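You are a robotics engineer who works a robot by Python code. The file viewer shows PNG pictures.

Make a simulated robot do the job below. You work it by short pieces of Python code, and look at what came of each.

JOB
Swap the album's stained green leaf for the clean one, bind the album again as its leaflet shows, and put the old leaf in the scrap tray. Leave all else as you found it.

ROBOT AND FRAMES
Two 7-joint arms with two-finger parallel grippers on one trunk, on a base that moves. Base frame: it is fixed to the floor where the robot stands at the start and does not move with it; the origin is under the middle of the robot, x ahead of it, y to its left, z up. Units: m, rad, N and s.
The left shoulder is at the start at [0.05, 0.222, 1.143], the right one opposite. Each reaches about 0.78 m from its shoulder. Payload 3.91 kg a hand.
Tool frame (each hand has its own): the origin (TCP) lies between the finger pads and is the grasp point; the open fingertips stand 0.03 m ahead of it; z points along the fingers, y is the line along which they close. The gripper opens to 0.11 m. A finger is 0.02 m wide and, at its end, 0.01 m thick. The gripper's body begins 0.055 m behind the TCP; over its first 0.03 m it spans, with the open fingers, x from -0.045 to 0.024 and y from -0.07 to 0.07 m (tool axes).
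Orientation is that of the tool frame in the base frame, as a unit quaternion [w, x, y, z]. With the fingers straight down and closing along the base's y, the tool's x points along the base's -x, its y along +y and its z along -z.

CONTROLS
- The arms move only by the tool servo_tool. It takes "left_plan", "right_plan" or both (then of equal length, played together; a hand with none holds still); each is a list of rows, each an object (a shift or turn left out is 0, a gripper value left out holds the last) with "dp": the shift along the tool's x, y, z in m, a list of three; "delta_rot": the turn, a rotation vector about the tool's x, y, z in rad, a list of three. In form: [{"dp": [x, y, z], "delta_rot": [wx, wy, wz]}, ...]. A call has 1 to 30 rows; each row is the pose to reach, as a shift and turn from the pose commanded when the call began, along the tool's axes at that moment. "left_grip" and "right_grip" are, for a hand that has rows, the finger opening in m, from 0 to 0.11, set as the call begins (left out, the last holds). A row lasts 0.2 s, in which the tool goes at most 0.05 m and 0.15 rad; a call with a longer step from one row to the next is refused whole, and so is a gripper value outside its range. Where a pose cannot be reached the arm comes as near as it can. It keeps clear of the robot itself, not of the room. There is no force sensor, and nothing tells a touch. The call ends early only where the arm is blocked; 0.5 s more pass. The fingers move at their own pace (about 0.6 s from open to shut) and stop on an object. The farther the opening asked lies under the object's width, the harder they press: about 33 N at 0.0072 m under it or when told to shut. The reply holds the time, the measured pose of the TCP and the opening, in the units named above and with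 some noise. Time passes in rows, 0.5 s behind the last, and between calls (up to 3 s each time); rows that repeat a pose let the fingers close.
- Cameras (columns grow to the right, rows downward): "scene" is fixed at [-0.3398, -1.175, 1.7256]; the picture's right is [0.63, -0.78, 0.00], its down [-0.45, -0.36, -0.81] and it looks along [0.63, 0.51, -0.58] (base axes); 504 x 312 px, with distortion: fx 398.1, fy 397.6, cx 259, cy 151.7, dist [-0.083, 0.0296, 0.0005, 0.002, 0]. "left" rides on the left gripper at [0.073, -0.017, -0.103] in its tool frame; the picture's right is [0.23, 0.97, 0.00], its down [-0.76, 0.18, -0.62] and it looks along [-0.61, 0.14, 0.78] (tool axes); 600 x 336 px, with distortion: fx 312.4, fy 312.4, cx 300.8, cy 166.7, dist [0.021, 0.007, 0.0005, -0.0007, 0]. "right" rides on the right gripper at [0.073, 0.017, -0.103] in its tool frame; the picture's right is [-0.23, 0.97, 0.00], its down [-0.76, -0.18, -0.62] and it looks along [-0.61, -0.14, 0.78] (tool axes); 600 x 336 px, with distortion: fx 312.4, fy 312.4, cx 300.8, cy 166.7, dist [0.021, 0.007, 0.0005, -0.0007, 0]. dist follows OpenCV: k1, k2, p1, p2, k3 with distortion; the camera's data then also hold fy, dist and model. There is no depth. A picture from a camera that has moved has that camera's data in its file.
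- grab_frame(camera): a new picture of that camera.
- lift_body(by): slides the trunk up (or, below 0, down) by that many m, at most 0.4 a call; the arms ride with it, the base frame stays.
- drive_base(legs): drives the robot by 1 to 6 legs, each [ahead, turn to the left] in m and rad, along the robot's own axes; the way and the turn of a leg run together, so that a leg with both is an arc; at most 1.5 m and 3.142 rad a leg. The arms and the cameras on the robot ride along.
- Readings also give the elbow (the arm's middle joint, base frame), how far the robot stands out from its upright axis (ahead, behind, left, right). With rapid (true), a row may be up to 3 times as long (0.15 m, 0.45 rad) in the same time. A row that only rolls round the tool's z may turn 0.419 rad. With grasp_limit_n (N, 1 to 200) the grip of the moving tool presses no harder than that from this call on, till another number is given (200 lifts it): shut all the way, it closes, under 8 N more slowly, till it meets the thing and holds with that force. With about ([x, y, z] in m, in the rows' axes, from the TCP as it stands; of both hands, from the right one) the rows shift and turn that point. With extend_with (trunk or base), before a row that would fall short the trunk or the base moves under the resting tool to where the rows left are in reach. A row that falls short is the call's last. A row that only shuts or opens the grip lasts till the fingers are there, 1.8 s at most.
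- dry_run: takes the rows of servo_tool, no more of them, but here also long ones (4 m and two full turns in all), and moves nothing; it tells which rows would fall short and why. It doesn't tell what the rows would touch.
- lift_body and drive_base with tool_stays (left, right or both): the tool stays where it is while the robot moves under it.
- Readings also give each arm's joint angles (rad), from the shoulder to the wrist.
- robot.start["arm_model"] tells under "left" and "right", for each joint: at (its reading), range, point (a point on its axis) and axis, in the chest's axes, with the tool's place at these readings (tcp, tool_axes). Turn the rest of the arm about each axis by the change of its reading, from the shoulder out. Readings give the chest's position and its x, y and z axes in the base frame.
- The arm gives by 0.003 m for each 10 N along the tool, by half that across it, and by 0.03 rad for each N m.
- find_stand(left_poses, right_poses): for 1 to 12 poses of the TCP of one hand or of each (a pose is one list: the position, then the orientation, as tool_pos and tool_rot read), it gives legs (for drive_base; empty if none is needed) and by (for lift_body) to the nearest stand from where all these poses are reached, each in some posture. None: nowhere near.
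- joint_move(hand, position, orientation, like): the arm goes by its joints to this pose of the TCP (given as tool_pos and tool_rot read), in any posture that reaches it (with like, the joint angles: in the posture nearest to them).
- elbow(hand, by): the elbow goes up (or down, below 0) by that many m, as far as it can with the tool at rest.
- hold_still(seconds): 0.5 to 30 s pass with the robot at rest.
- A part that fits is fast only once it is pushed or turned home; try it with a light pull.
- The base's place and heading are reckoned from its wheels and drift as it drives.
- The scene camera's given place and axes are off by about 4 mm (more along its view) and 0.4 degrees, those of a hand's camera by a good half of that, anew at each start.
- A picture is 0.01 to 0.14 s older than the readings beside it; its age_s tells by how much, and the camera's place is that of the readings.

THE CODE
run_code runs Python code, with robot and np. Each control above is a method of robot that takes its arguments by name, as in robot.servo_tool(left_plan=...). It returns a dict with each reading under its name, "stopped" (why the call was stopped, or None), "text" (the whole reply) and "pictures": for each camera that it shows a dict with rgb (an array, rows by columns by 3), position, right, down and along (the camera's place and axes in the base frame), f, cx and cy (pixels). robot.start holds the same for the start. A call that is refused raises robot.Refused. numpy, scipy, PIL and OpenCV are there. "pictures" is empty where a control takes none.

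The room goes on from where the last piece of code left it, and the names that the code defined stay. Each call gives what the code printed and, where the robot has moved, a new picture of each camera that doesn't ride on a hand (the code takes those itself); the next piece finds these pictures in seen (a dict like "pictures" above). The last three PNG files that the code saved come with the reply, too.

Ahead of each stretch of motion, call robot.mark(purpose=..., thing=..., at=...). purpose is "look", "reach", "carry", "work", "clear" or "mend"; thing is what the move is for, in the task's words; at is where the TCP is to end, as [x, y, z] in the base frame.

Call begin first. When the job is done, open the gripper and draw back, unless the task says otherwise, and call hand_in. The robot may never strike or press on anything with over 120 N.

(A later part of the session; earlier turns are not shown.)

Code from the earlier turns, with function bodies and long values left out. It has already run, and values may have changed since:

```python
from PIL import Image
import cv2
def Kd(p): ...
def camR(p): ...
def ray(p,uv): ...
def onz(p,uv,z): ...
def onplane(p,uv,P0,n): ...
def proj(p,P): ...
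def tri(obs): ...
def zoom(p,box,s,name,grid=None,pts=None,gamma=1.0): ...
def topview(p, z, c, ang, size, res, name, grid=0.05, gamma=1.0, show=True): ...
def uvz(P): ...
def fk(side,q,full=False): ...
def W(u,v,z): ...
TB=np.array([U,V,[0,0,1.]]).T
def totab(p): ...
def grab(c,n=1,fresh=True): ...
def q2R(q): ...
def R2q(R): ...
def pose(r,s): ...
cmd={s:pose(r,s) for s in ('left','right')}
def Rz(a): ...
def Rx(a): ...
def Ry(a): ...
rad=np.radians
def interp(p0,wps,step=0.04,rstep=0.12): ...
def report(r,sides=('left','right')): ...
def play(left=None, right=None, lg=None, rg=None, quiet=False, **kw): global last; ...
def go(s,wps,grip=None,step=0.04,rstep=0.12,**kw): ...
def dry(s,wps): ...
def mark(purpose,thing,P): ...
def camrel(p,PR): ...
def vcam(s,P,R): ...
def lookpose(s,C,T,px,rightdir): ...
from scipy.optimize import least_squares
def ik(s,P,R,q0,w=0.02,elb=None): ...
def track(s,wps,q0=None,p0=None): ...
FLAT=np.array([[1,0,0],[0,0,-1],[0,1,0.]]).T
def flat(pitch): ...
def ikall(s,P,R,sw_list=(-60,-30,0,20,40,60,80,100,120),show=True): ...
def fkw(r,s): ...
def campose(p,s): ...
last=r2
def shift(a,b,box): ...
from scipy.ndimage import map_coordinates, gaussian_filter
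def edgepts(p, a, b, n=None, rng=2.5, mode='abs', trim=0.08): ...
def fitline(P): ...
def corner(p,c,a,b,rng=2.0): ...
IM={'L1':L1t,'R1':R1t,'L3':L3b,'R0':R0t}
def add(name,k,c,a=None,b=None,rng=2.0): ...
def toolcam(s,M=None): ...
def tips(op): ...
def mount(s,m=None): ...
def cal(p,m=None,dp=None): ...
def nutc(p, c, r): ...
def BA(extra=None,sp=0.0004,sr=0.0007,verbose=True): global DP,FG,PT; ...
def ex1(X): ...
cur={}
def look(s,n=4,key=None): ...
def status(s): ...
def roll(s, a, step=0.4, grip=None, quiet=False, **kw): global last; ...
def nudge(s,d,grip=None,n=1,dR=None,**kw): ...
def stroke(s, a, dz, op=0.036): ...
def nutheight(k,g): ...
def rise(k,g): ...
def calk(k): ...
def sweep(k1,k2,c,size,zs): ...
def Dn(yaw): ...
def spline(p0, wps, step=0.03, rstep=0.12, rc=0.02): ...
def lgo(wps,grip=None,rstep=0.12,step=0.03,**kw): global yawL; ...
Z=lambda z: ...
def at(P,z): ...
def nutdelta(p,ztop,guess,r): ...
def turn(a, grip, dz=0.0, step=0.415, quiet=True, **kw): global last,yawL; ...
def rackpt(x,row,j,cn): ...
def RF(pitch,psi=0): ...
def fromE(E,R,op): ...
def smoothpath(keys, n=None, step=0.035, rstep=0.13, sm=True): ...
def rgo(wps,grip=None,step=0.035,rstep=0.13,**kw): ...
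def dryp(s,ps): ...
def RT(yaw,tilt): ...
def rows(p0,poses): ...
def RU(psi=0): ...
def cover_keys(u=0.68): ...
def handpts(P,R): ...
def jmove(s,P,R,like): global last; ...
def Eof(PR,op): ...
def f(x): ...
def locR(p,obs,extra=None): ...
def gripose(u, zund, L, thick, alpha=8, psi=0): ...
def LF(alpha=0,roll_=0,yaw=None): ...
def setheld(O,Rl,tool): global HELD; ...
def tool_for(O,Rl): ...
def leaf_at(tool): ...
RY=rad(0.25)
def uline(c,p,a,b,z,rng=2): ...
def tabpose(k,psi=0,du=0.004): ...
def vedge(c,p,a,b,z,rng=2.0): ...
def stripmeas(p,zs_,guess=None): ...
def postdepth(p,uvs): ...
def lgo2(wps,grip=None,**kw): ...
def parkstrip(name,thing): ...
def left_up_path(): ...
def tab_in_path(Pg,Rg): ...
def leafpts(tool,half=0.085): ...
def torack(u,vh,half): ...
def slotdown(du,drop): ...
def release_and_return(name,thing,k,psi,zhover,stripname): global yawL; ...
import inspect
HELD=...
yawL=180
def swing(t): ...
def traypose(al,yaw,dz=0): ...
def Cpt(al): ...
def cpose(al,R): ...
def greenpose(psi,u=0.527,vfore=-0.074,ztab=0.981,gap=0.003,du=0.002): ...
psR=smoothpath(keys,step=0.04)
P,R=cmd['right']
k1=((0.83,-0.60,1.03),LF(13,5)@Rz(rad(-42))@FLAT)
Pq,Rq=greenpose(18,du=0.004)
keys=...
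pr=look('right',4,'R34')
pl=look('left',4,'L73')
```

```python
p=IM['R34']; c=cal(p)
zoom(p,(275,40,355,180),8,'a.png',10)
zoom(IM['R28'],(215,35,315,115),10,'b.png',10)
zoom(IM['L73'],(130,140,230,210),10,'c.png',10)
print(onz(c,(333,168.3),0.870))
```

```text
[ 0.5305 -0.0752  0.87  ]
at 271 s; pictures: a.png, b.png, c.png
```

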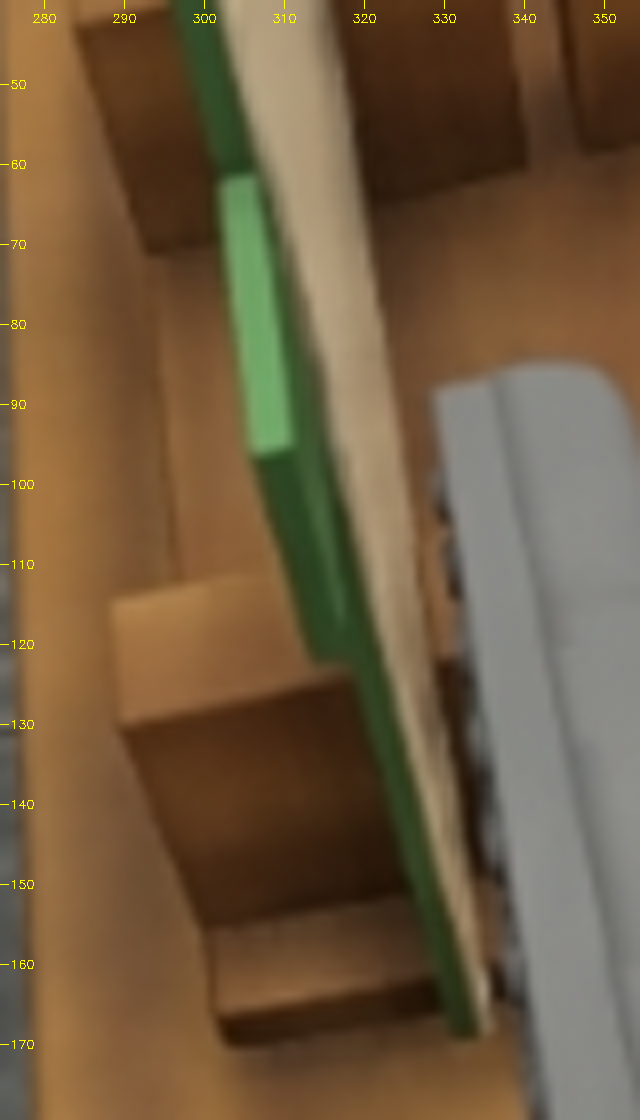

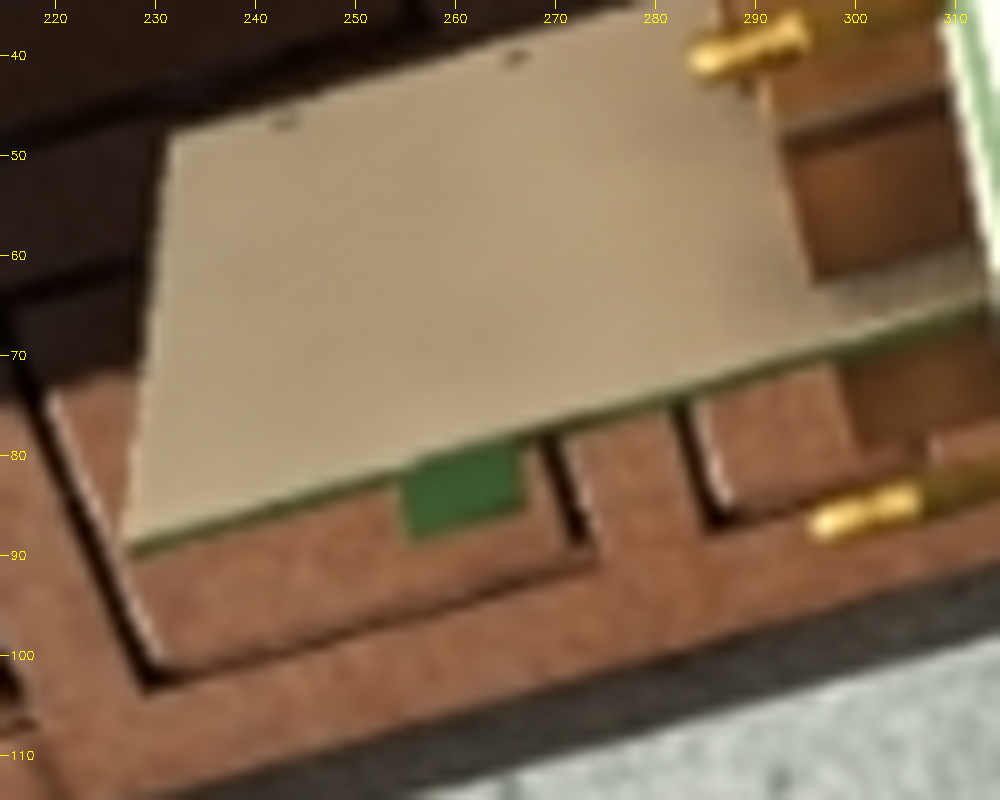

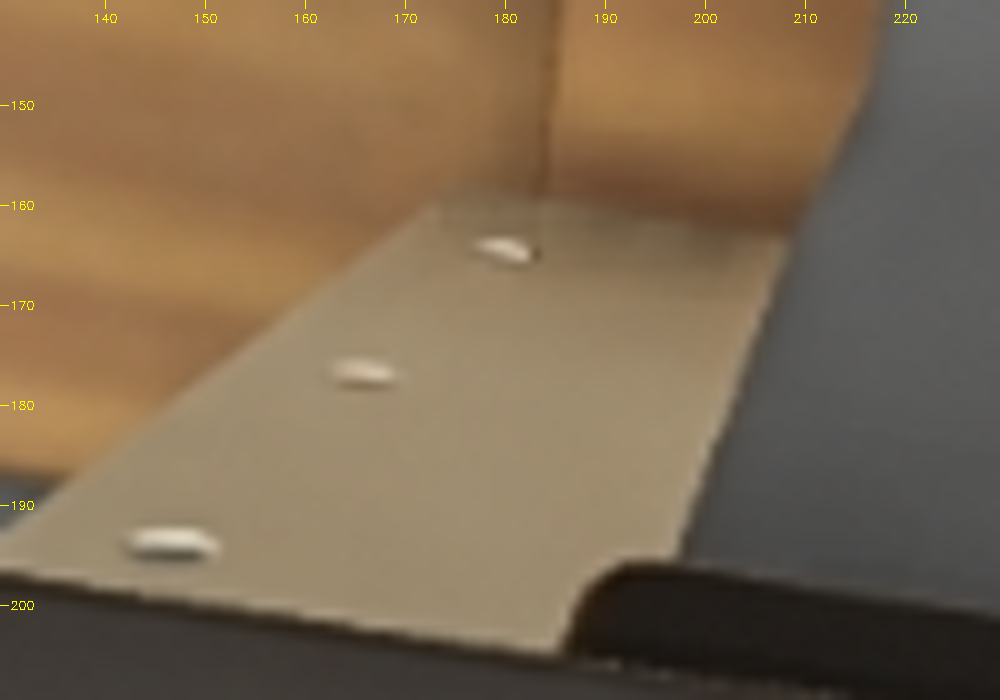

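```python
vf=-0.0752
for nm,uv,v in [('root top',(304,61.3),vf),('end top',(308.3,95.3),vf-0.0285),('end bot',(315.5,122),vf-0.0285),('fore edge top',(289.5,0),vf),('bottom mount',(332.2,169),vf)]:
    print(nm,onplane(c,uv,(0,v,0),(0,1,0)))
c2=cal(IM['R28'])
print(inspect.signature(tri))
for a,b in [((305.8,95.8),(255.5,88.7)),((313.5,122.3),(267.2,85.6)),((301.8,61.8),(254.2,83.2))]:
    o1,d1=ray(c,a); o2,d2=ray(c2,b); A=np.stack([d1,-d2],1); t=np.linalg.lstsq(A,o2-o1,rcond=None)[0]; print(o1+d1*t[0],o2+d2*t[1])
cl=cal(IM['L73'])
for uv,z in [((146.7,194),0.955+0.056),((165.8,176.7),0.955),((180,164.5),0.955-0.056)]: print(onz(cl,uv,z))
```

```text
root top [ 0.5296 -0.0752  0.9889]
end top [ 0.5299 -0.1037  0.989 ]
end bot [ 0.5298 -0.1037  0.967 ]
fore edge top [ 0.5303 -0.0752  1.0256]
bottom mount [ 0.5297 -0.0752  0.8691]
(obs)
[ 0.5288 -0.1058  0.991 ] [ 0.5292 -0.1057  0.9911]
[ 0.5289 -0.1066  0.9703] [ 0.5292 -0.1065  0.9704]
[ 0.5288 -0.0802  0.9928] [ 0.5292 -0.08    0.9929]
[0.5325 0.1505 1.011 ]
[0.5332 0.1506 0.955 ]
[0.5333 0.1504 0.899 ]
at 271 s; pictures: none, as the robot has not moved
```

```python
Pq,Rq=greenpose(18,u=0.5305,vfore=-0.0752,ztab=0.979,gap=0.0025,du=0.0015)
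go('right',[(Pq-Rq[:,2]*0.012,Rq,0.012),(Pq,Rq,0.006)])
pr=look('right',4,'R35'); status('right'); c=cal(pr)
zoom(pr,(220,30,400,220),5,'a.png',10)
P,R=cur['right']; print('tip corners',P+R@[0.01,0,0.03],P+R@[-0.01,0,0.03])
```

```text
right t 272.4 P [ 0.5295 -0.11    0.9901] err mm [-1.2 -0.6  0.3] rot err deg [-0.04  0.35 -0.09] open 0.0302 q [ 1.09  0.3  -1.44  1.95 -2.13  0.46  0.13] stopped None
right true [ 0.5303 -0.1088  0.9907] true-cmd mm [-0.3  0.5  0.9] deg [0.06 0.3  0.09] true-reading [0.9 1.2 0.6]
tip corners [ 0.5301 -0.0772  0.991 ] [ 0.5301 -0.0833  0.9719]
at 272 s; pictures: scene, a.png
```

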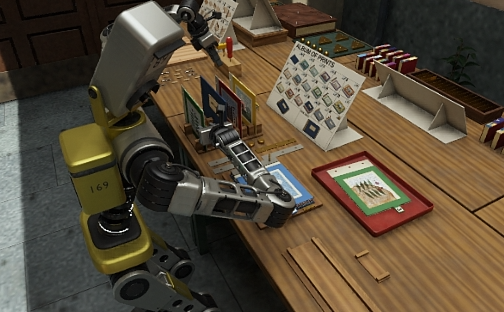

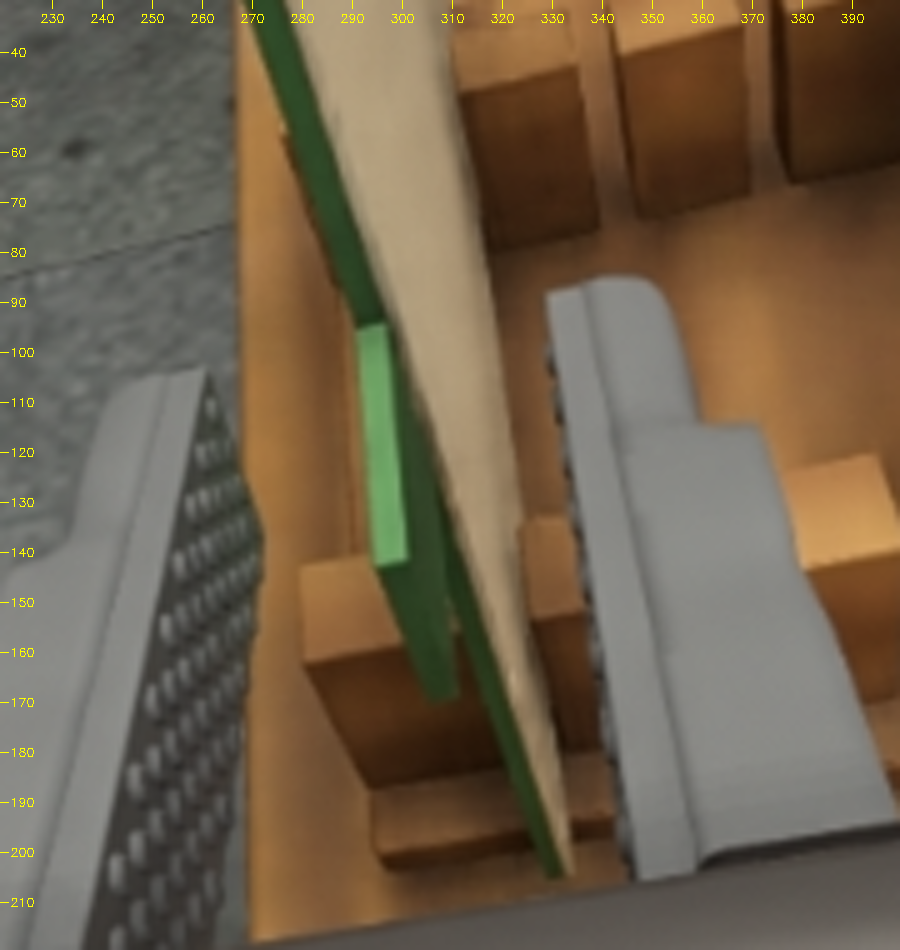

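```python
r=play(right=[cmd['right']],rg=0.0)
pr=look('right',4,'R36'); status('right'); pl=look('left',4,'L74')
zoom(pr,(220,30,400,220),5,'a.png',10)
P,R=cur['right']
setheld((0.5298+0.0013,0.1505,0.955+0.0005),LF(0,90,0)@np.eye(3),(P,R)); print(HELD)
POST=np.array([(0.690,-0.2575,0.9235),(0.634,-0.258,0.9235),(0.578,-0.2585,0.9235)])
def lcam(P,R):
    o,C=mount('left'); Cw=C@R.T; q=dict(IM['L73']); q.update(position=np.array(P)+R@o,right=Cw[0],down=Cw[1],along=Cw[2]); return q
for P_,ti in [((0.66,-0.19,1.0),0),((0.65,-0.19,1.0),-8),((0.64,-0.19,1.0),0),((0.64,-0.18,1.01),-5),((0.63,-0.19,1.02),0)]:
    q=lcam(P_,Ry(rad(ti))@Dn(180)); print(P_,ti,proj(q,POST).round().tolist(),proj(q,POST+[0,-0.027,0.017]).round().tolist())
```

```text
right t 273.0 P [ 0.5295 -0.11    0.9901] err mm [-1.2 -0.6  0.3] rot err deg [-0.35 -0.13 -0.08] open 0.002 q [ 1.09  0.3  -1.44  1.95 -2.14  0.47  0.14] stopped None
right true [ 0.5301 -0.1103  0.9893] true-cmd mm [-0.6 -0.9 -0.4] deg [-0.34 -0.13  0.05] true-reading [ 0.6 -0.3 -0.8]
(array([0.0499, 0.0023, 0.2582]), array([[ 0.9492,  0.3147,  0.0038],
       [ 0.0023,  0.0053, -1.    ],
       [-0.3147,  0.9492,  0.0043]]))
(0.66, -0.19, 1.0) 0 [[428.0, 56.0], [389.0, 137.0], [362.0, 195.0]] [[484.0, 79.0], [434.0, 159.0], [399.0, 217.0]]
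(0.65, -0.19, 1.0) -8 [[425.0, 55.0], [390.0, 140.0], [364.0, 205.0]] [[482.0, 73.0], [437.0, 160.0], [404.0, 225.0]]
(0.64, -0.19, 1.0) 0 [[446.0, 19.0], [402.0, 112.0], [371.0, 176.0]] [[509.0, 41.0], [450.0, 134.0], [410.0, 198.0]]
(0.64, -0.18, 1.01) -5 [[446.0, 31.0], [407.0, 118.0], [379.0, 182.0]] [[504.0, 49.0], [454.0, 137.0], [418.0, 202.0]]
(0.63, -0.19, 1.02) 0 [[443.0, -9.0], [401.0, 84.0], [371.0, 150.0]] [[501.0, 10.0], [447.0, 104.0], [409.0, 170.0]]
at 273 s; pictures: scene, a.png
```

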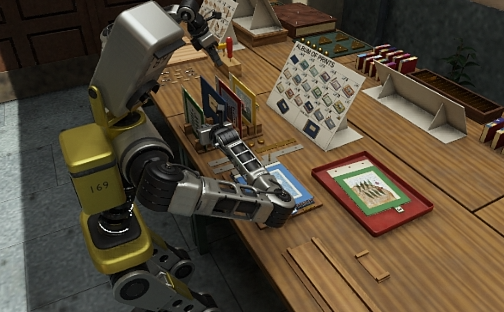

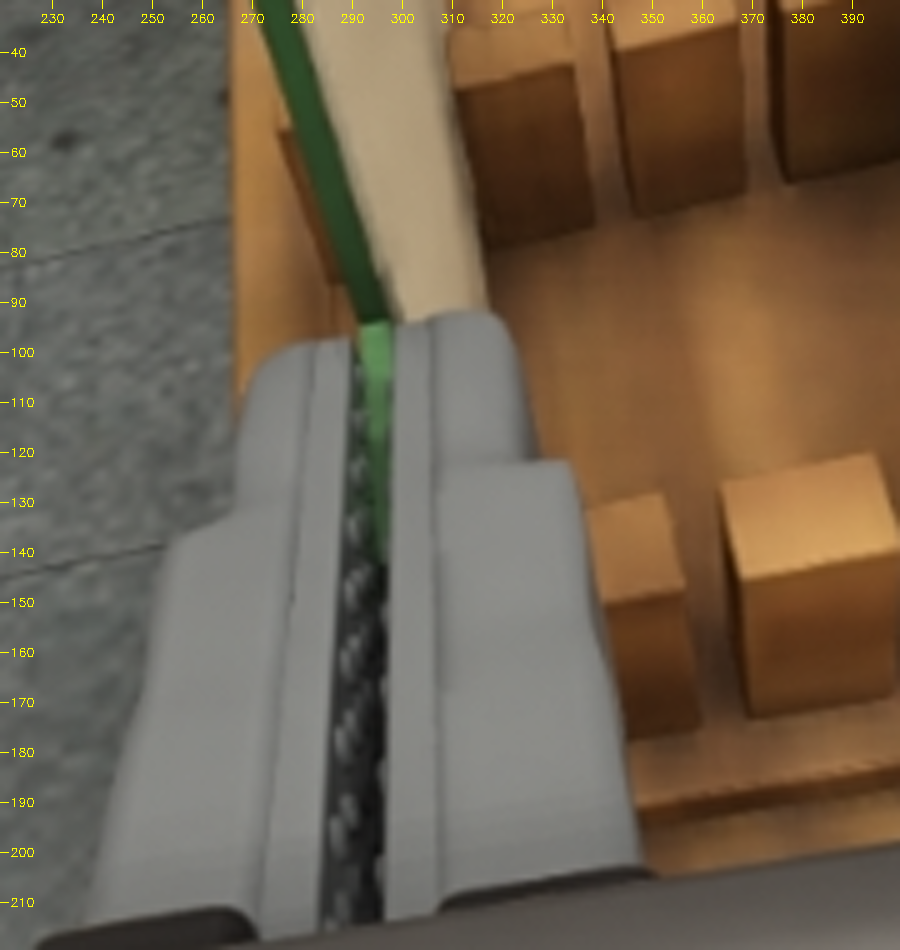

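```python
def heldset(x,z,ang,y=0.0013):
    global HELD
    c_,s_=np.cos(ang),np.sin(ang); HELD=(np.array([x,y,z]),np.array([[c_,s_,0],[0,0,-1],[-s_,c_,0]]))
heldset(0.0499,0.2582,np.arctan2(0.3147,0.9492))
print(leaf_at(cmd['right']))
LO=(np.array([0.645,-0.245,1.0]),Dn(180))
def fromrack(u,half,al=8):
    P,R=cmd['right']; O,Rl=leaf_at(cmd['right'])
    return [(P+[0,0,0.012],R,0.007),(P+[0,0,0.052],R,0.014),tool_for((u,O[1]-0.06,0.87+half+0.064),LF(0,90,RY)),tool_for((u*0.85+0.634*0.15,-0.17,1.027),LF(0,90,RY)),tool_for((u*0.4+0.634*0.6,-0.255,1.015),LF(3,50)),tool_for((0.634,-0.285,0.965),LF(7,6)),tool_for((0.634,-0.285,0.941),LF(al))+(0.015,)]
kk=fromrack(0.531,0.085)
psR=smoothpath([cmd['right']]+kk,step=0.035); dryp('right',psR)
for k in kk[2:]: ikall('right',*k[:2],sw_list=(60,80))
for i,q in enumerate(psR): 
    L=leafpts(q); print(i,q[0].round(3),'spine',L[0].round(3),L[2].round(3))
```

```text
(array([0.5308, 0.1517, 0.9574]), array([[ 0.    , -0.0044, -1.    ],
       [-0.006 ,  1.    , -0.0044],
       [ 1.    ,  0.006 ,  0.    ]]))
28 every row is in reach
pose [ 0.5308 -0.1691  1.0529] wrist dist 0.314
  sw 60 [ 1.01  0.43 -1.13  2.15] [array([-1.92,  0.73,  0.  ])] elbow [ 0.51 -0.62  1.  ]
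  sw 80 [ 1.34  0.51 -1.45  2.15] [array([-1.93,  0.44,  0.2 ]), array([ 1.21, -0.44, -2.94])] elbow [ 0.54 -0.64  1.08]
pose [ 0.5463 -0.4308  1.0609] wrist dist 0.293
  sw 60 [ 0.26  1.05 -0.11  2.23] [array([-0.98,  1.11, -0.85]), array([ 2.17, -1.11,  2.29])] elbow [ 0.34 -0.77  1.  ]
  sw 80 [ 0.54  1.35 -0.54  2.23] [array([-0.69,  0.87, -1.1 ]), array([ 2.45, -0.87,  2.04])] elbow [ 0.34 -0.81  1.09]
pose [ 0.6052 -0.5153  1.0506] wrist dist 0.41
  sw 60 [ 0.5   1.05 -0.28  1.73] [array([-0.74,  1.51, -0.48]), array([ 2.4 , -1.51,  2.66])] elbow [ 0.37 -0.77  1.02]
  sw 80 [ 0.85  1.27 -0.83  1.73] [array([-0.49,  1.35, -0.7 ]), array([ 2.65, -1.35,  2.44])] elbow [ 0.37 -0.8   1.09]
pose [ 0.6663 -0.5434  1.0014] wrist dist 0.511
  sw 60 [ 0.8   0.86 -0.61  1.17] [array([-0.69,  1.81, -0.01])] elbow [ 0.44 -0.73  1.01]
  sw 80 [ 1.04  0.99 -1.09  1.17] [array([-0.43,  1.7 , -0.17]), array([ 2.71, -1.7 ,  2.97])] elbow [ 0.44 -0.75  1.06]
pose [ 0.6699 -0.5428  0.9786] wrist dist 0.523
  sw 60 [ 0.8   0.82 -0.63  1.08] [array([-0.71,  1.84,  0.03])] elbow [ 0.44 -0.72  1.01]
  sw 80 [ 1.01  0.93 -1.09  1.08] [array([-0.45,  1.74, -0.12])] elbow [ 0.45 -0.74  1.05]
0 [ 0.531 -0.109  0.993] spine [0.531 0.166 0.876] [0.531 0.165 1.046]
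1 [ 0.531 -0.109  1.   ] spine [0.531 0.166 0.883] [0.531 0.165 1.053]
2 [ 0.531 -0.109  1.011] spine [0.531 0.166 0.894] [0.531 0.165 1.064]
3 [ 0.531 -0.109  1.025] spine [0.531 0.166 0.908] [0.531 0.165 1.078]
4 [ 0.531 -0.111  1.039] spine [0.531 0.164 0.921] [0.531 0.163 1.091]
5 [ 0.531 -0.136  1.047] spine [0.531 0.139 0.929] [0.531 0.139 1.099]
6 [ 0.531 -0.169  1.052] spine [0.531 0.105 0.933] [0.531 0.105 1.103]
7 [ 0.533 -0.204  1.054] spine [0.533 0.071 0.935] [0.533 0.071 1.105]
8 [ 0.535 -0.239  1.055] spine [0.535 0.036 0.936] [0.535 0.036 1.106]
9 [ 0.537 -0.274  1.056] spine [0.537 0.001 0.937] [0.537 0.001 1.107]
10 [ 0.539 -0.309  1.057] spine [ 0.539 -0.034  0.938] [ 0.539 -0.034  1.108]
11 [ 0.541 -0.344  1.058] spine [ 0.541 -0.069  0.939] [ 0.541 -0.069  1.109]
12 [ 0.543 -0.378  1.059] spine [ 0.543 -0.104  0.94 ] [ 0.543 -0.104  1.11 ]
13 [ 0.545 -0.413  1.06 ] spine [ 0.545 -0.139  0.941] [ 0.545 -0.139  1.111]
14 [ 0.552 -0.439  1.06 ] spine [ 0.545 -0.164  0.941] [ 0.556 -0.164  1.11 ]
15 [ 0.563 -0.454  1.058] spine [ 0.543 -0.18   0.939] [ 0.576 -0.179  1.106]
16 [ 0.574 -0.47   1.056] spine [ 0.541 -0.196  0.94 ] [ 0.595 -0.195  1.101]
17 [ 0.584 -0.486  1.054] spine [ 0.54  -0.212  0.941] [ 0.614 -0.211  1.094]
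18 [ 0.595 -0.501  1.052] spine [ 0.539 -0.227  0.945] [ 0.632 -0.226  1.087]
19 [ 0.606 -0.515  1.049] spine [ 0.538 -0.241  0.948] [ 0.649 -0.24   1.077]
20 [ 0.616 -0.52   1.042] spine [ 0.538 -0.247  0.947] [ 0.664 -0.246  1.061]
21 [ 0.627 -0.525  1.033] spine [ 0.538 -0.253  0.947] [ 0.678 -0.251  1.043]
22 [ 0.637 -0.53   1.025] spine [ 0.539 -0.258  0.947] [ 0.69  -0.255  1.025]
23 [ 0.647 -0.535  1.017] spine [ 0.541 -0.263  0.949] [ 0.701 -0.261  1.007]
24 [ 0.657 -0.539  1.009] spine [ 0.545 -0.268  0.951] [ 0.711 -0.266  0.989]
25 [ 0.666 -0.543  0.999] spine [ 0.549 -0.271  0.952] [ 0.718 -0.27   0.97 ]
26 [ 0.669 -0.543  0.986] spine [ 0.549 -0.272  0.944] [ 0.719 -0.27   0.949]
27 [ 0.67  -0.543  0.979] spine [ 0.549 -0.272  0.939] [ 0.719 -0.27   0.939]
at 273 s; pictures: scene
```

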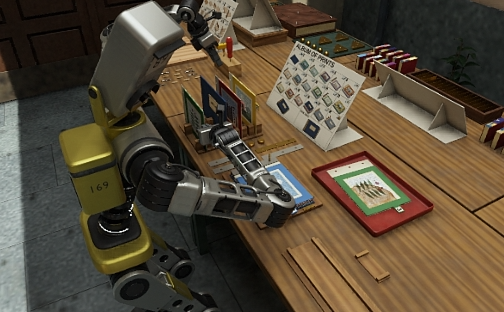

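```python
def fromrack(u,half,al=8):
    P,R=cmd['right']; O,Rl=leaf_at(cmd['right'])
    u2=u+0.03 if u<0.6 else u
    u1=u+0.008 if u<0.6 else u
    return [(P+[0,0,0.012],R,0.007),(P+[0,0,0.052],R,0.014),tool_for((u,O[1]-0.06,0.87+half+0.064),LF(0,90,RY)),tool_for((u1,-0.09,1.027),LF(0,90,RY)),tool_for((u2,-0.17,1.03),LF(0,86,RY)),tool_for((u2*0.3+0.634*0.7,-0.255,1.017),LF(3,48)),tool_for((0.634,-0.285,0.965),LF(7,6)),tool_for((0.634,-0.285,0.941),LF(al))+(0.015,)]
def bring(u,half,thing,al=8):
    global yawL
    kk=fromrack(u,half,al); psR=smoothpath([cmd['right']]+kk,step=0.035)
    psL=smoothpath([cmd['left'],((0.645,-0.15,1.15),Ry(rad(-8))@Dn(180)),(at(LO[0],1.06),LO[1]),LO+(0.025,)],step=0.04)
    n0=len(psR)-len(psL)+2; psL=[cmd['left']]*n0+psL; psR=psR+[psR[-1]]*2
    for a,b in list(zip(psR,psL))[n0:]:
        L=leafpts(a); print('L tip',(b[0]+b[1][:,2]*0.03).round(3),'leaf top',L[2].round(3))
    mark('carry',thing,tool_for((0.634,-0.258,0.90),LF(al))[0])
    play(right=psR[:n0],quiet=True) if False else None
    r=play(left=psL,right=psR,lg=0.09); yawL=180
    print(TB.T@np.array(r['left_elbow']),TB.T@np.array(r['right_elbow']))
bring(0.531,0.085,'clean green leaf')
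pl=look('left',6,'L75'); status('left'); pr=look('right',4,'R37'); status('right')
zoom(pl,(0,0,600,336),2,'a.png',40); zoom(pr,(0,0,600,336),2,'b.png',40)
```

```text
L tip [0.643 0.021 1.15 ] leaf top [ 0.649 -0.222  1.089]
L tip [ 0.645 -0.016  1.143] leaf top [ 0.667 -0.238  1.08 ]
L tip [ 0.646 -0.054  1.136] leaf top [ 0.68  -0.245  1.064]
L tip [ 0.647 -0.092  1.13 ] leaf top [ 0.69  -0.25   1.045]
L tip [ 0.649 -0.13   1.124] leaf top [ 0.699 -0.255  1.027]
L tip [ 0.649 -0.163  1.108] leaf top [ 0.707 -0.26   1.008]
L tip [ 0.647 -0.191  1.081] leaf top [ 0.714 -0.266  0.989]
L tip [ 0.646 -0.219  1.055] leaf top [ 0.718 -0.27   0.97 ]
L tip [ 0.645 -0.242  1.029] leaf top [ 0.719 -0.27   0.949]
L tip [ 0.645 -0.245  1.005] leaf top [ 0.719 -0.27   0.939]
L tip [ 0.645 -0.245  0.981] leaf top [ 0.719 -0.27   0.939]
L tip [ 0.645 -0.245  0.97 ] leaf top [ 0.719 -0.27   0.939]
left t 279.4 P [ 0.6461 -0.2464  1.0014] err mm [ 1.1 -1.4  1.4] rot err deg [0.   0.   0.16] open 0.0891 q [ 2.    0.28 -1.98  1.61 -1.15  1.29  1.14] stopped None
right t 279.4 P [ 0.6715 -0.5422  0.9781] err mm [ 1.5  0.5 -0.5] rot err deg [-0.13  0.    0.06] open 0.002 q [ 1.06  0.94 -1.19  1.08 -0.4   1.73 -0.16] stopped None
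[0.5126 0.0018 1.2607] [ 0.4498 -0.743   1.0588]
left true [ 0.6456 -0.245   1.0005] true-cmd mm [0.6 0.  0.5] deg [-0.05  0.03  0.21] true-reading [-0.5  1.4 -0.9]
right true [ 0.6705 -0.542   0.9802] true-cmd mm [0.5 0.8 1.6] deg [-0.04 -0.08  0.11] true-reading [-1.   0.3  2.1]
at 279 s; pictures: scene, a.png, b.png
```

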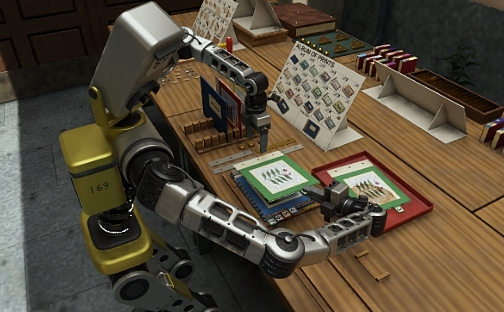

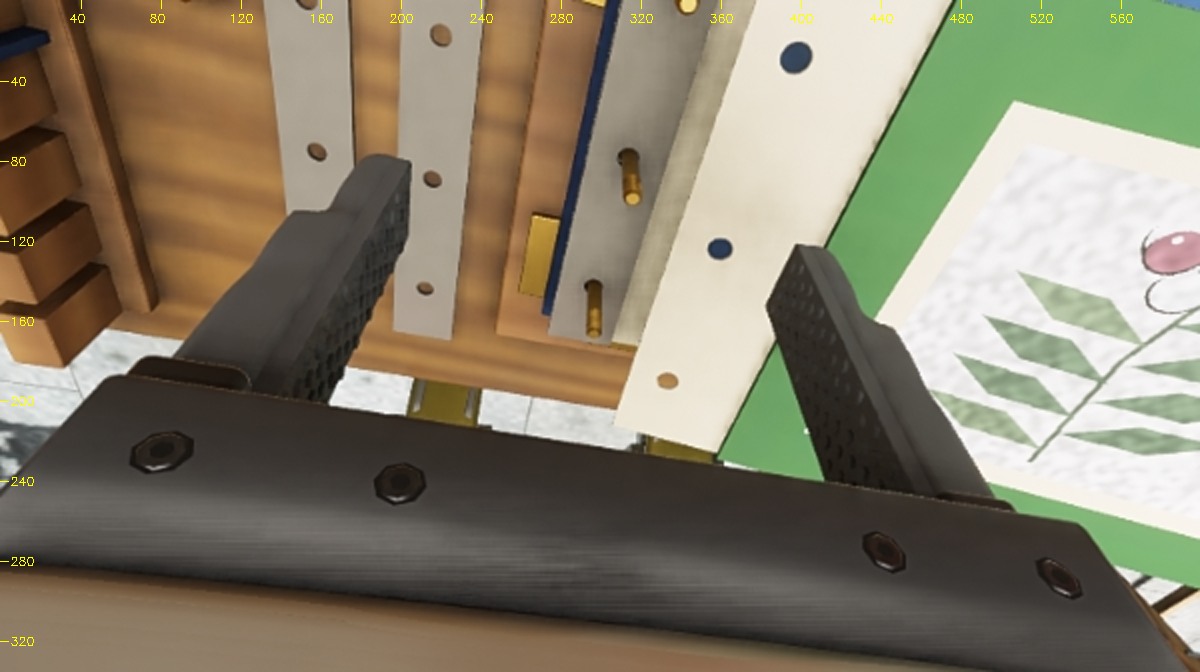

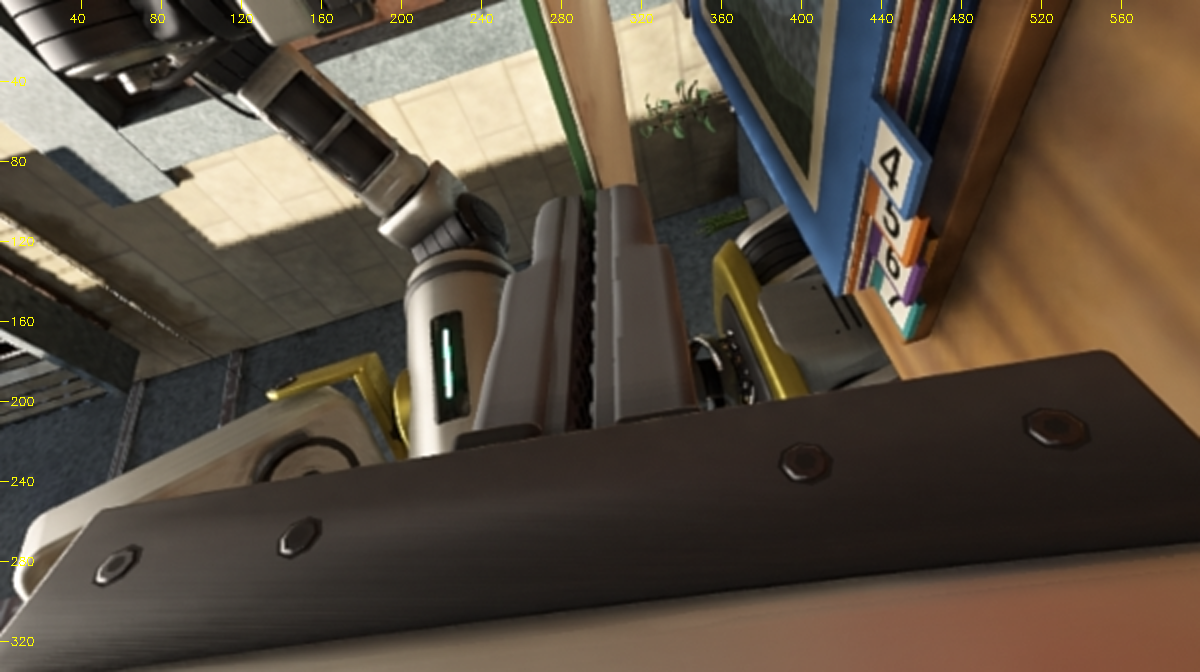

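```python
def tiles(p,cs,half=13,s=14,name='a.png',pts=None,gamma=1.0,ncol=3):
    ims=[]
    im=cv2.copyMakeBorder(p['rgb'],40,40,40,40,cv2.BORDER_CONSTANT)
    for cx,cy in cs:
        x0=int(round(cx))-half;y0=int(round(cy))-half
        a=im[y0+40:y0+40+2*half,x0+40:x0+40+2*half]
        if gamma!=1: a=(255*(a/255.)**gamma).astype(np.uint8)
        a=cv2.resize(a,None,fx=s,fy=s,interpolation=cv2.INTER_CUBIC).copy()
        for x in range(x0,x0+2*half):
            if x%5==0: X=int((x-x0+.5)*s); cv2.line(a,(X,0),(X,6),(255,0,0),1); cv2.putText(a,str(x),(X-12,18),0,0.4,(255,0,0),1)
        for y in range(y0,y0+2*half):
            if y%5==0: Y=int((y-y0+.5)*s); cv2.line(a,(0,Y),(6,Y),(255,0,0),1); cv2.putText(a,str(y),(8,Y+4),0,0.4,(255,0,0),1)
        if pts is not None:
            for u,v in pts: cv2.circle(a,(int((u-x0+.5)*s),int((v-y0+.5)*s)),1,(255,0,255),-1)
        ims.append(a)
    while len(ims)%ncol: ims.append(np.zeros_like(ims[0]))
    Image.fromarray(np.vstack([np.hstack(ims[i:i+ncol]) for i in range(0,len(ims),ncol)])).save(name)
def ring(X,r,n=24,Rl=np.eye(3)):
    a=np.linspace(0,2*np.pi,n,endpoint=False); return np.array(X)+np.c_[np.cos(a)*r,np.sin(a)*r,0*a]@Rl.T
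p=IM['L75']
tiles(p,[(343,5),(315,98),(296,165),(397,29),(359,124),(333,190)])
```

```text
at 279 s; pictures: a.png
```

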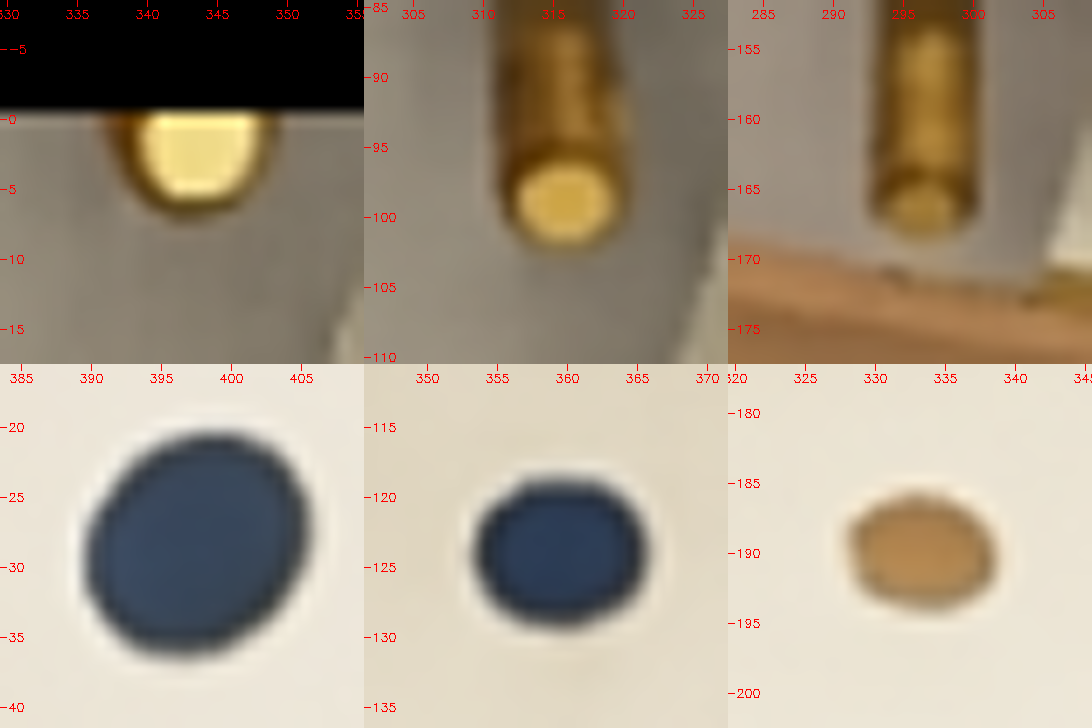

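```python
def blob(p,c,r,mode='dark'):
    # sub-pixel ellipse centre from radial edges (strongest colour change)
    im=p['rgb'].astype(float); c=np.array(c,float)
    for it in range(2):
        pts=[]
        for a in np.linspace(0,2*np.pi,48,endpoint=False):
            d=np.array([np.cos(a),np.sin(a)]); ss=np.arange(r*0.45,r*1.45,0.1); xy=c+ss[:,None]*d
            if xy.min()<0: continue
            f=sum(map_coordinates(im[...,k],[xy[:,1],xy[:,0]],order=1) for k in range(3)); g=f[10:]-f[:-10]
            g=g if mode=='dark' else -g
            i=np.argmax(g); w=np.clip(g-0.6*g[i],0,None); w[np.abs(np.arange(len(g))-i)>10]=0; pts.append(c+d*(w@ss[5:-5])/w.sum())
        pts=np.array(pts,np.float32); e=cv2.fitEllipse(pts); c=np.array(e[0])
    return c,np.array(e[1]),pts
def row3(c,uvs,z0,freeroll=False,idx=(0,1,2)):
    s=np.array([0.056,0,-0.056])[list(idx)]
    def model(x): return x[:3]+s[:,None]*np.array([np.cos(x[3]),np.sin(x[3]),x[4]])
    def f(x): return np.r_[(proj(c,model(x))-np.array(uvs)).ravel(),x[4]/rad(0.3)*0.1 if not freeroll else 0]
    o=least_squares(f,[0.634,-0.26,z0,0,0],x_scale=[1e-3,1e-3,1e-3,1e-2,1e-2]); x=o.x
    print('  row centre',x[:3].round(4),'yaw',np.degrees(x[3]).round(2),'roll',np.degrees(x[4]).round(2),'res',o.fun.round(2)); return x
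c=cal(p)
H=[blob(p,g,r) for g,r in [((397.5,28.5),8),((359.5,124),6),((333.4,190),4.8)]]; print([(h[0].round(2),h[1].round(1)) for h in H])
Pp=[blob(p,g,r,'bright') for g,r in [((315.8,98.9),3.2),((296.4,166.4),2.4)]]; print([(h[0].round(2),h[1].round(1)) for h in Pp])
xp=row3(c,[(343.6,1.7),Pp[0][0],Pp[1][0]],0.9235); row3(c,[(343.6,1.7),Pp[0][0],Pp[1][0]],0.9235,True)
xh=row3(c,[h[0] for h in H],0.94); row3(c,[h[0] for h in H],0.94,True)
print(leaf_at(cmd['right'])[0],leaf_at(cur['right'])[0])
```

```text
[(array([397.61,  28.45]), array([14.7, 17.3])), (array([359.58, 124.06]), array([10.8, 12.4])), (array([333.4 , 190.07]), array([ 8.3, 10.6]))]
code122:12: RuntimeWarning: invalid value encountered in divide
  i=np.argmax(g); w=np.clip(g-0.6*g[i],0,None); w[np.abs(np.arange(len(g))-i)>10]=0; pts.append(c+d*(w@ss[5:-5])/w.sum())
[(array([315.84,  98.92]), array([5.3, 6.5])), (array([nan, nan]), array([nan, nan]))]
Traceback (most recent call last):
  File "code122", line 24, in <module>
    xp=row3(c,[(343.6,1.7),Pp[0][0],Pp[1][0]],0.9235); row3(c,[(343.6,1.7),Pp[0][0],Pp[1][0]],0.9235,True)
  File "code122", line 19, in row3
    o=least_squares(f,[0.634,-0.26,z0,0,0],x_scale=[1e-3,1e-3,1e-3,1e-2,1e-2]); x=o.x
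ValueError: Residuals are not finite in the initial point.
at 279 s; pictures: none, as the robot has not moved
```

```python
PU=[(343.6,1.7),(315.84,98.92),(296.4,166.4)]
xp=row3(c,PU,0.9235); row3(c,PU,0.9235,True)
xh=row3(c,[h[0] for h in H],0.94); row3(c,[h[0] for h in H],0.94,True)
print(leaf_at(cmd['right'])[0],leaf_at(cur['right'])[0])
print([onz(c,q,0.9235) for q in PU])
```

```text
row centre [ 0.6355 -0.257   0.9232] yaw 0.24 roll 0.29 res [ 0.01  0.03 -0.03 -0.08  0.02  0.06  0.1 ]
  row centre [ 0.6356 -0.257   0.9235] yaw 0.28 roll 0.54 res [ 0.02  0.01 -0.05 -0.01  0.03  0.01  0.  ]
  row centre [ 0.6327 -0.2847  0.9386] yaw 0.59 roll -0.01 res [ 0.    0.   -0.01 -0.    0.    0.   -0.  ]
  row centre [ 0.6327 -0.2847  0.9386] yaw 0.59 roll -0.02 res [ 0.    0.   -0.01 -0.    0.    0.    0.  ]
[ 0.634 -0.285  0.941] [ 0.6341 -0.2843  0.9424]
[array([ 0.6915, -0.2568,  0.9235]), array([ 0.6356, -0.257 ,  0.9235]), array([ 0.58  , -0.2572,  0.9235])]
at 279 s; pictures: none, as the robot has not moved
```

```python
def target(xp,dz,al=8,off=(0,0)): return tool_for(xp[:3]+[off[0],off[1],dz],LF(al,0,xp[3]))
def sync(xh,al=8): setheld(xh[:3],LF(al,0,xh[3]),cmd['right'])
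sync(xh)
rgo([target(xp,0.012)+(0.012,),target(xp,0.0052)+(0.004,)])
pl=look('left',6,'L76'); pr=look('right',4,'R38'); status('right')
c=cal(pl); g=proj(c,xp[:3]+np.array([[0.056,0,0.0052],[0,0,0.0052],[-0.056,0,0.0052]])); print(g)
tiles(pl,g,pts=np.array(PU))
print(shift(IM['L75'],pl,(130,0,300,70)))
```

```text
right t 280.9 P [ 0.6709 -0.5174  0.9683] err mm [-0.2 -2.  -0.1] rot err deg [-0.18 -0.13  0.01] open 0.002 q [ 1.07  0.92 -1.25  1.13 -0.39  1.64 -0.17] stopped None
elbow [ 0.4532 -0.739   1.0554]
right true [ 0.6706 -0.5166  0.9695] true-cmd mm [-0.6 -1.3  1.1] deg [-0.19 -0.03  0.04] true-reading [-0.3  0.8  1.2]
[[343.5951   3.4311]
 [315.0312 102.0533]
 [295.1642 170.5261]]
(array([0.2116, 0.236 ], dtype=float32), 0.9748242664104864)
at 281 s; pictures: scene, a.png
```

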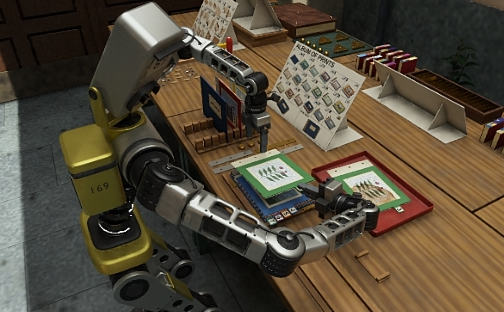

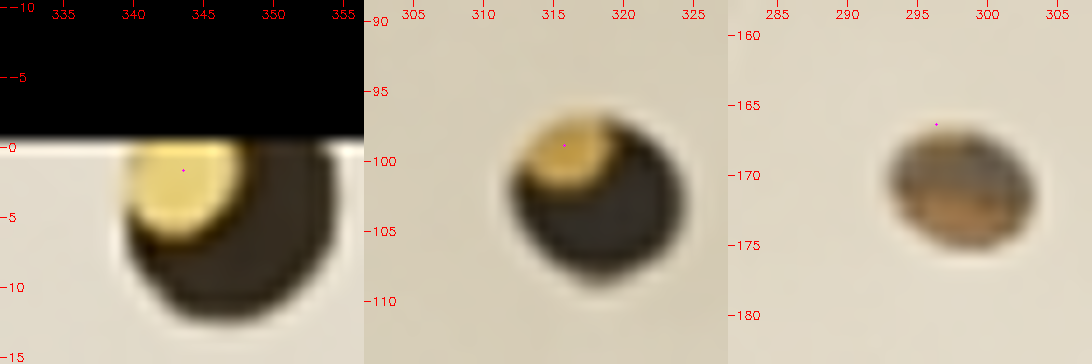

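```python
c75=cal(IM['L75'])
HU=np.array([(347.0,4.5),(318.2,102.6),(298.2,171.0)])-[0.0,0.0]
xh2=row3(c75,HU,0.928); print((xh2-xp)[:3]*1000, np.degrees(xh2[3]-xp[3]))
tiles(pl,g,pts=np.vstack([proj(c75,ring(xh2[:3]+s*np.array([1,xh2[3],0]),0.00375)) for s in (0.056,0,-0.056)]))
```

```text
row centre [ 0.6353 -0.2585  0.9273] yaw 0.22 roll -0.21 res [-0.01 -0.02  0.02  0.06 -0.01 -0.04 -0.07]
[-0.2178 -1.4394  4.0907] -0.025764410334019668
at 281 s; pictures: a.png
```

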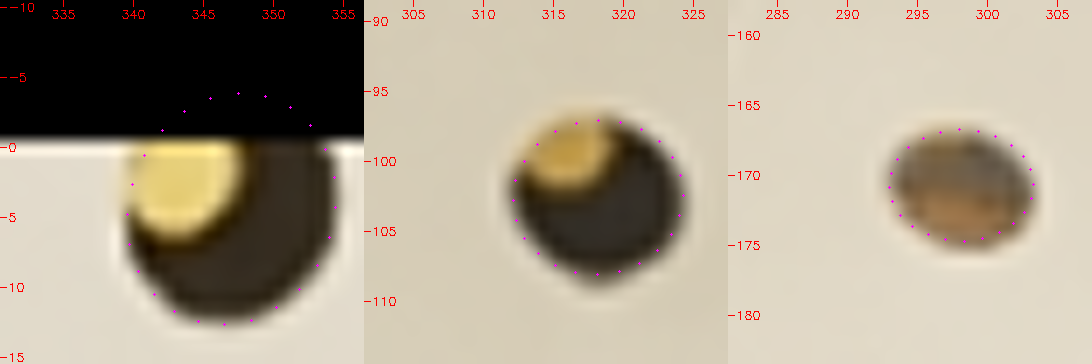

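```python
P,R=cmd['right']; d=np.array([0.0002,0.0013,0])
play(right=[(P+d,R),(P+d+[0,0,-0.003],R),(P+d+[0,0,-0.007],R)])
pl=look('left',6,'L77'); pr=look('right',4,'R39'); status('right')
tiles(pl,g,pts=np.array(PU))
```

```text
right t 281.7 P [ 0.6723 -0.5144  0.9608] err mm [ 1.  -0.3 -0.6] rot err deg [-0.21 -0.06 -0.07] open 0.002 q [ 1.06  0.91 -1.25  1.11 -0.39  1.64 -0.19] stopped None
right true [ 0.6707 -0.5144  0.9624] true-cmd mm [-0.6 -0.3  1. ] deg [-0.1  -0.04 -0.07] true-reading [-1.6 -0.   1.6]
at 282 s; pictures: scene, a.png
```

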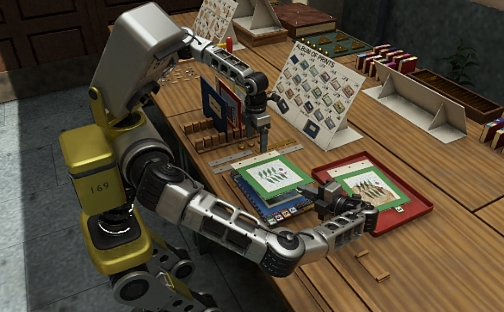

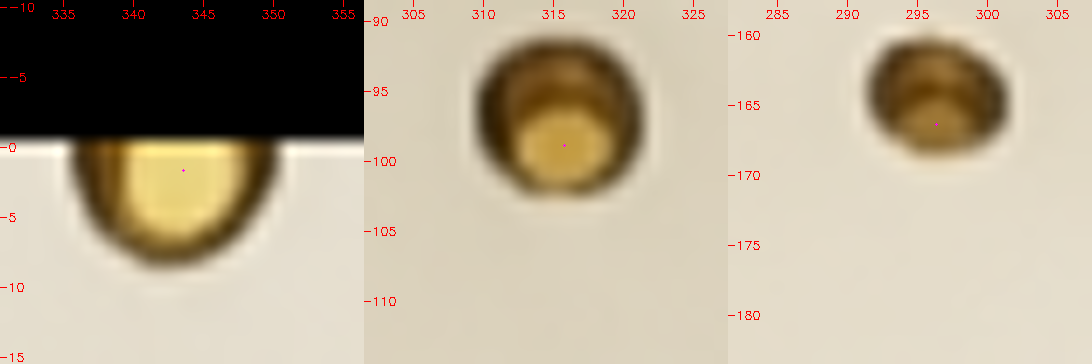

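```python
P,R=cmd['right']
go('right',[(P+[0,-0.0003,-0.018],R,0.006),(P+[0,-0.0003,-0.0232],R,0.003)])
pa=look('left',4,'L78'); pr=look('right',4,'R40'); status('right')
mark('clear','clean green leaf',cmd['right'][0]+[0,-0.045,0.005])
play(right=[(cmd['right'][0]+[0.001,-0.001,-0.0015],R)],rg=0.088)
pl=look('left',4,'L79'); pr=look('right',4,'R41'); status('right')
zoom(pa,(200,0,500,220),3,'a.png',20); zoom(pl,(200,0,500,220),3,'b.png',20); zoom(pr,(300,0,520,220),4,'c.png',20)
```

```text
right t 283.3 P [ 0.6708 -0.5138  0.9387] err mm [-0.6  0.6  0.5] rot err deg [-0.34 -0.19  0.02] open 0.002 q [ 1.02  0.88 -1.25  1.06 -0.41  1.65 -0.24] stopped None
right true [ 0.6702 -0.5156  0.9393] true-cmd mm [-1.2 -1.2  1.1] deg [-0.09 -0.17  0.02] true-reading [-0.6 -1.8  0.6]
right t 284.2 P [ 0.6726 -0.5134  0.9365] err mm [ 0.2  2.  -0.2] rot err deg [ 0.15 -0.1  -0.07] open 0.0876 q [ 1.02  0.88 -1.25  1.05 -0.4   1.66 -0.24] stopped None
right true [ 0.6707 -0.5156  0.9381] true-cmd mm [-1.6 -0.2  1.4] deg [ 0.1  -0.03  0.01] true-reading [-1.9 -2.2  1.6]
at 284 s; pictures: scene, a.png, b.png, c.png
```

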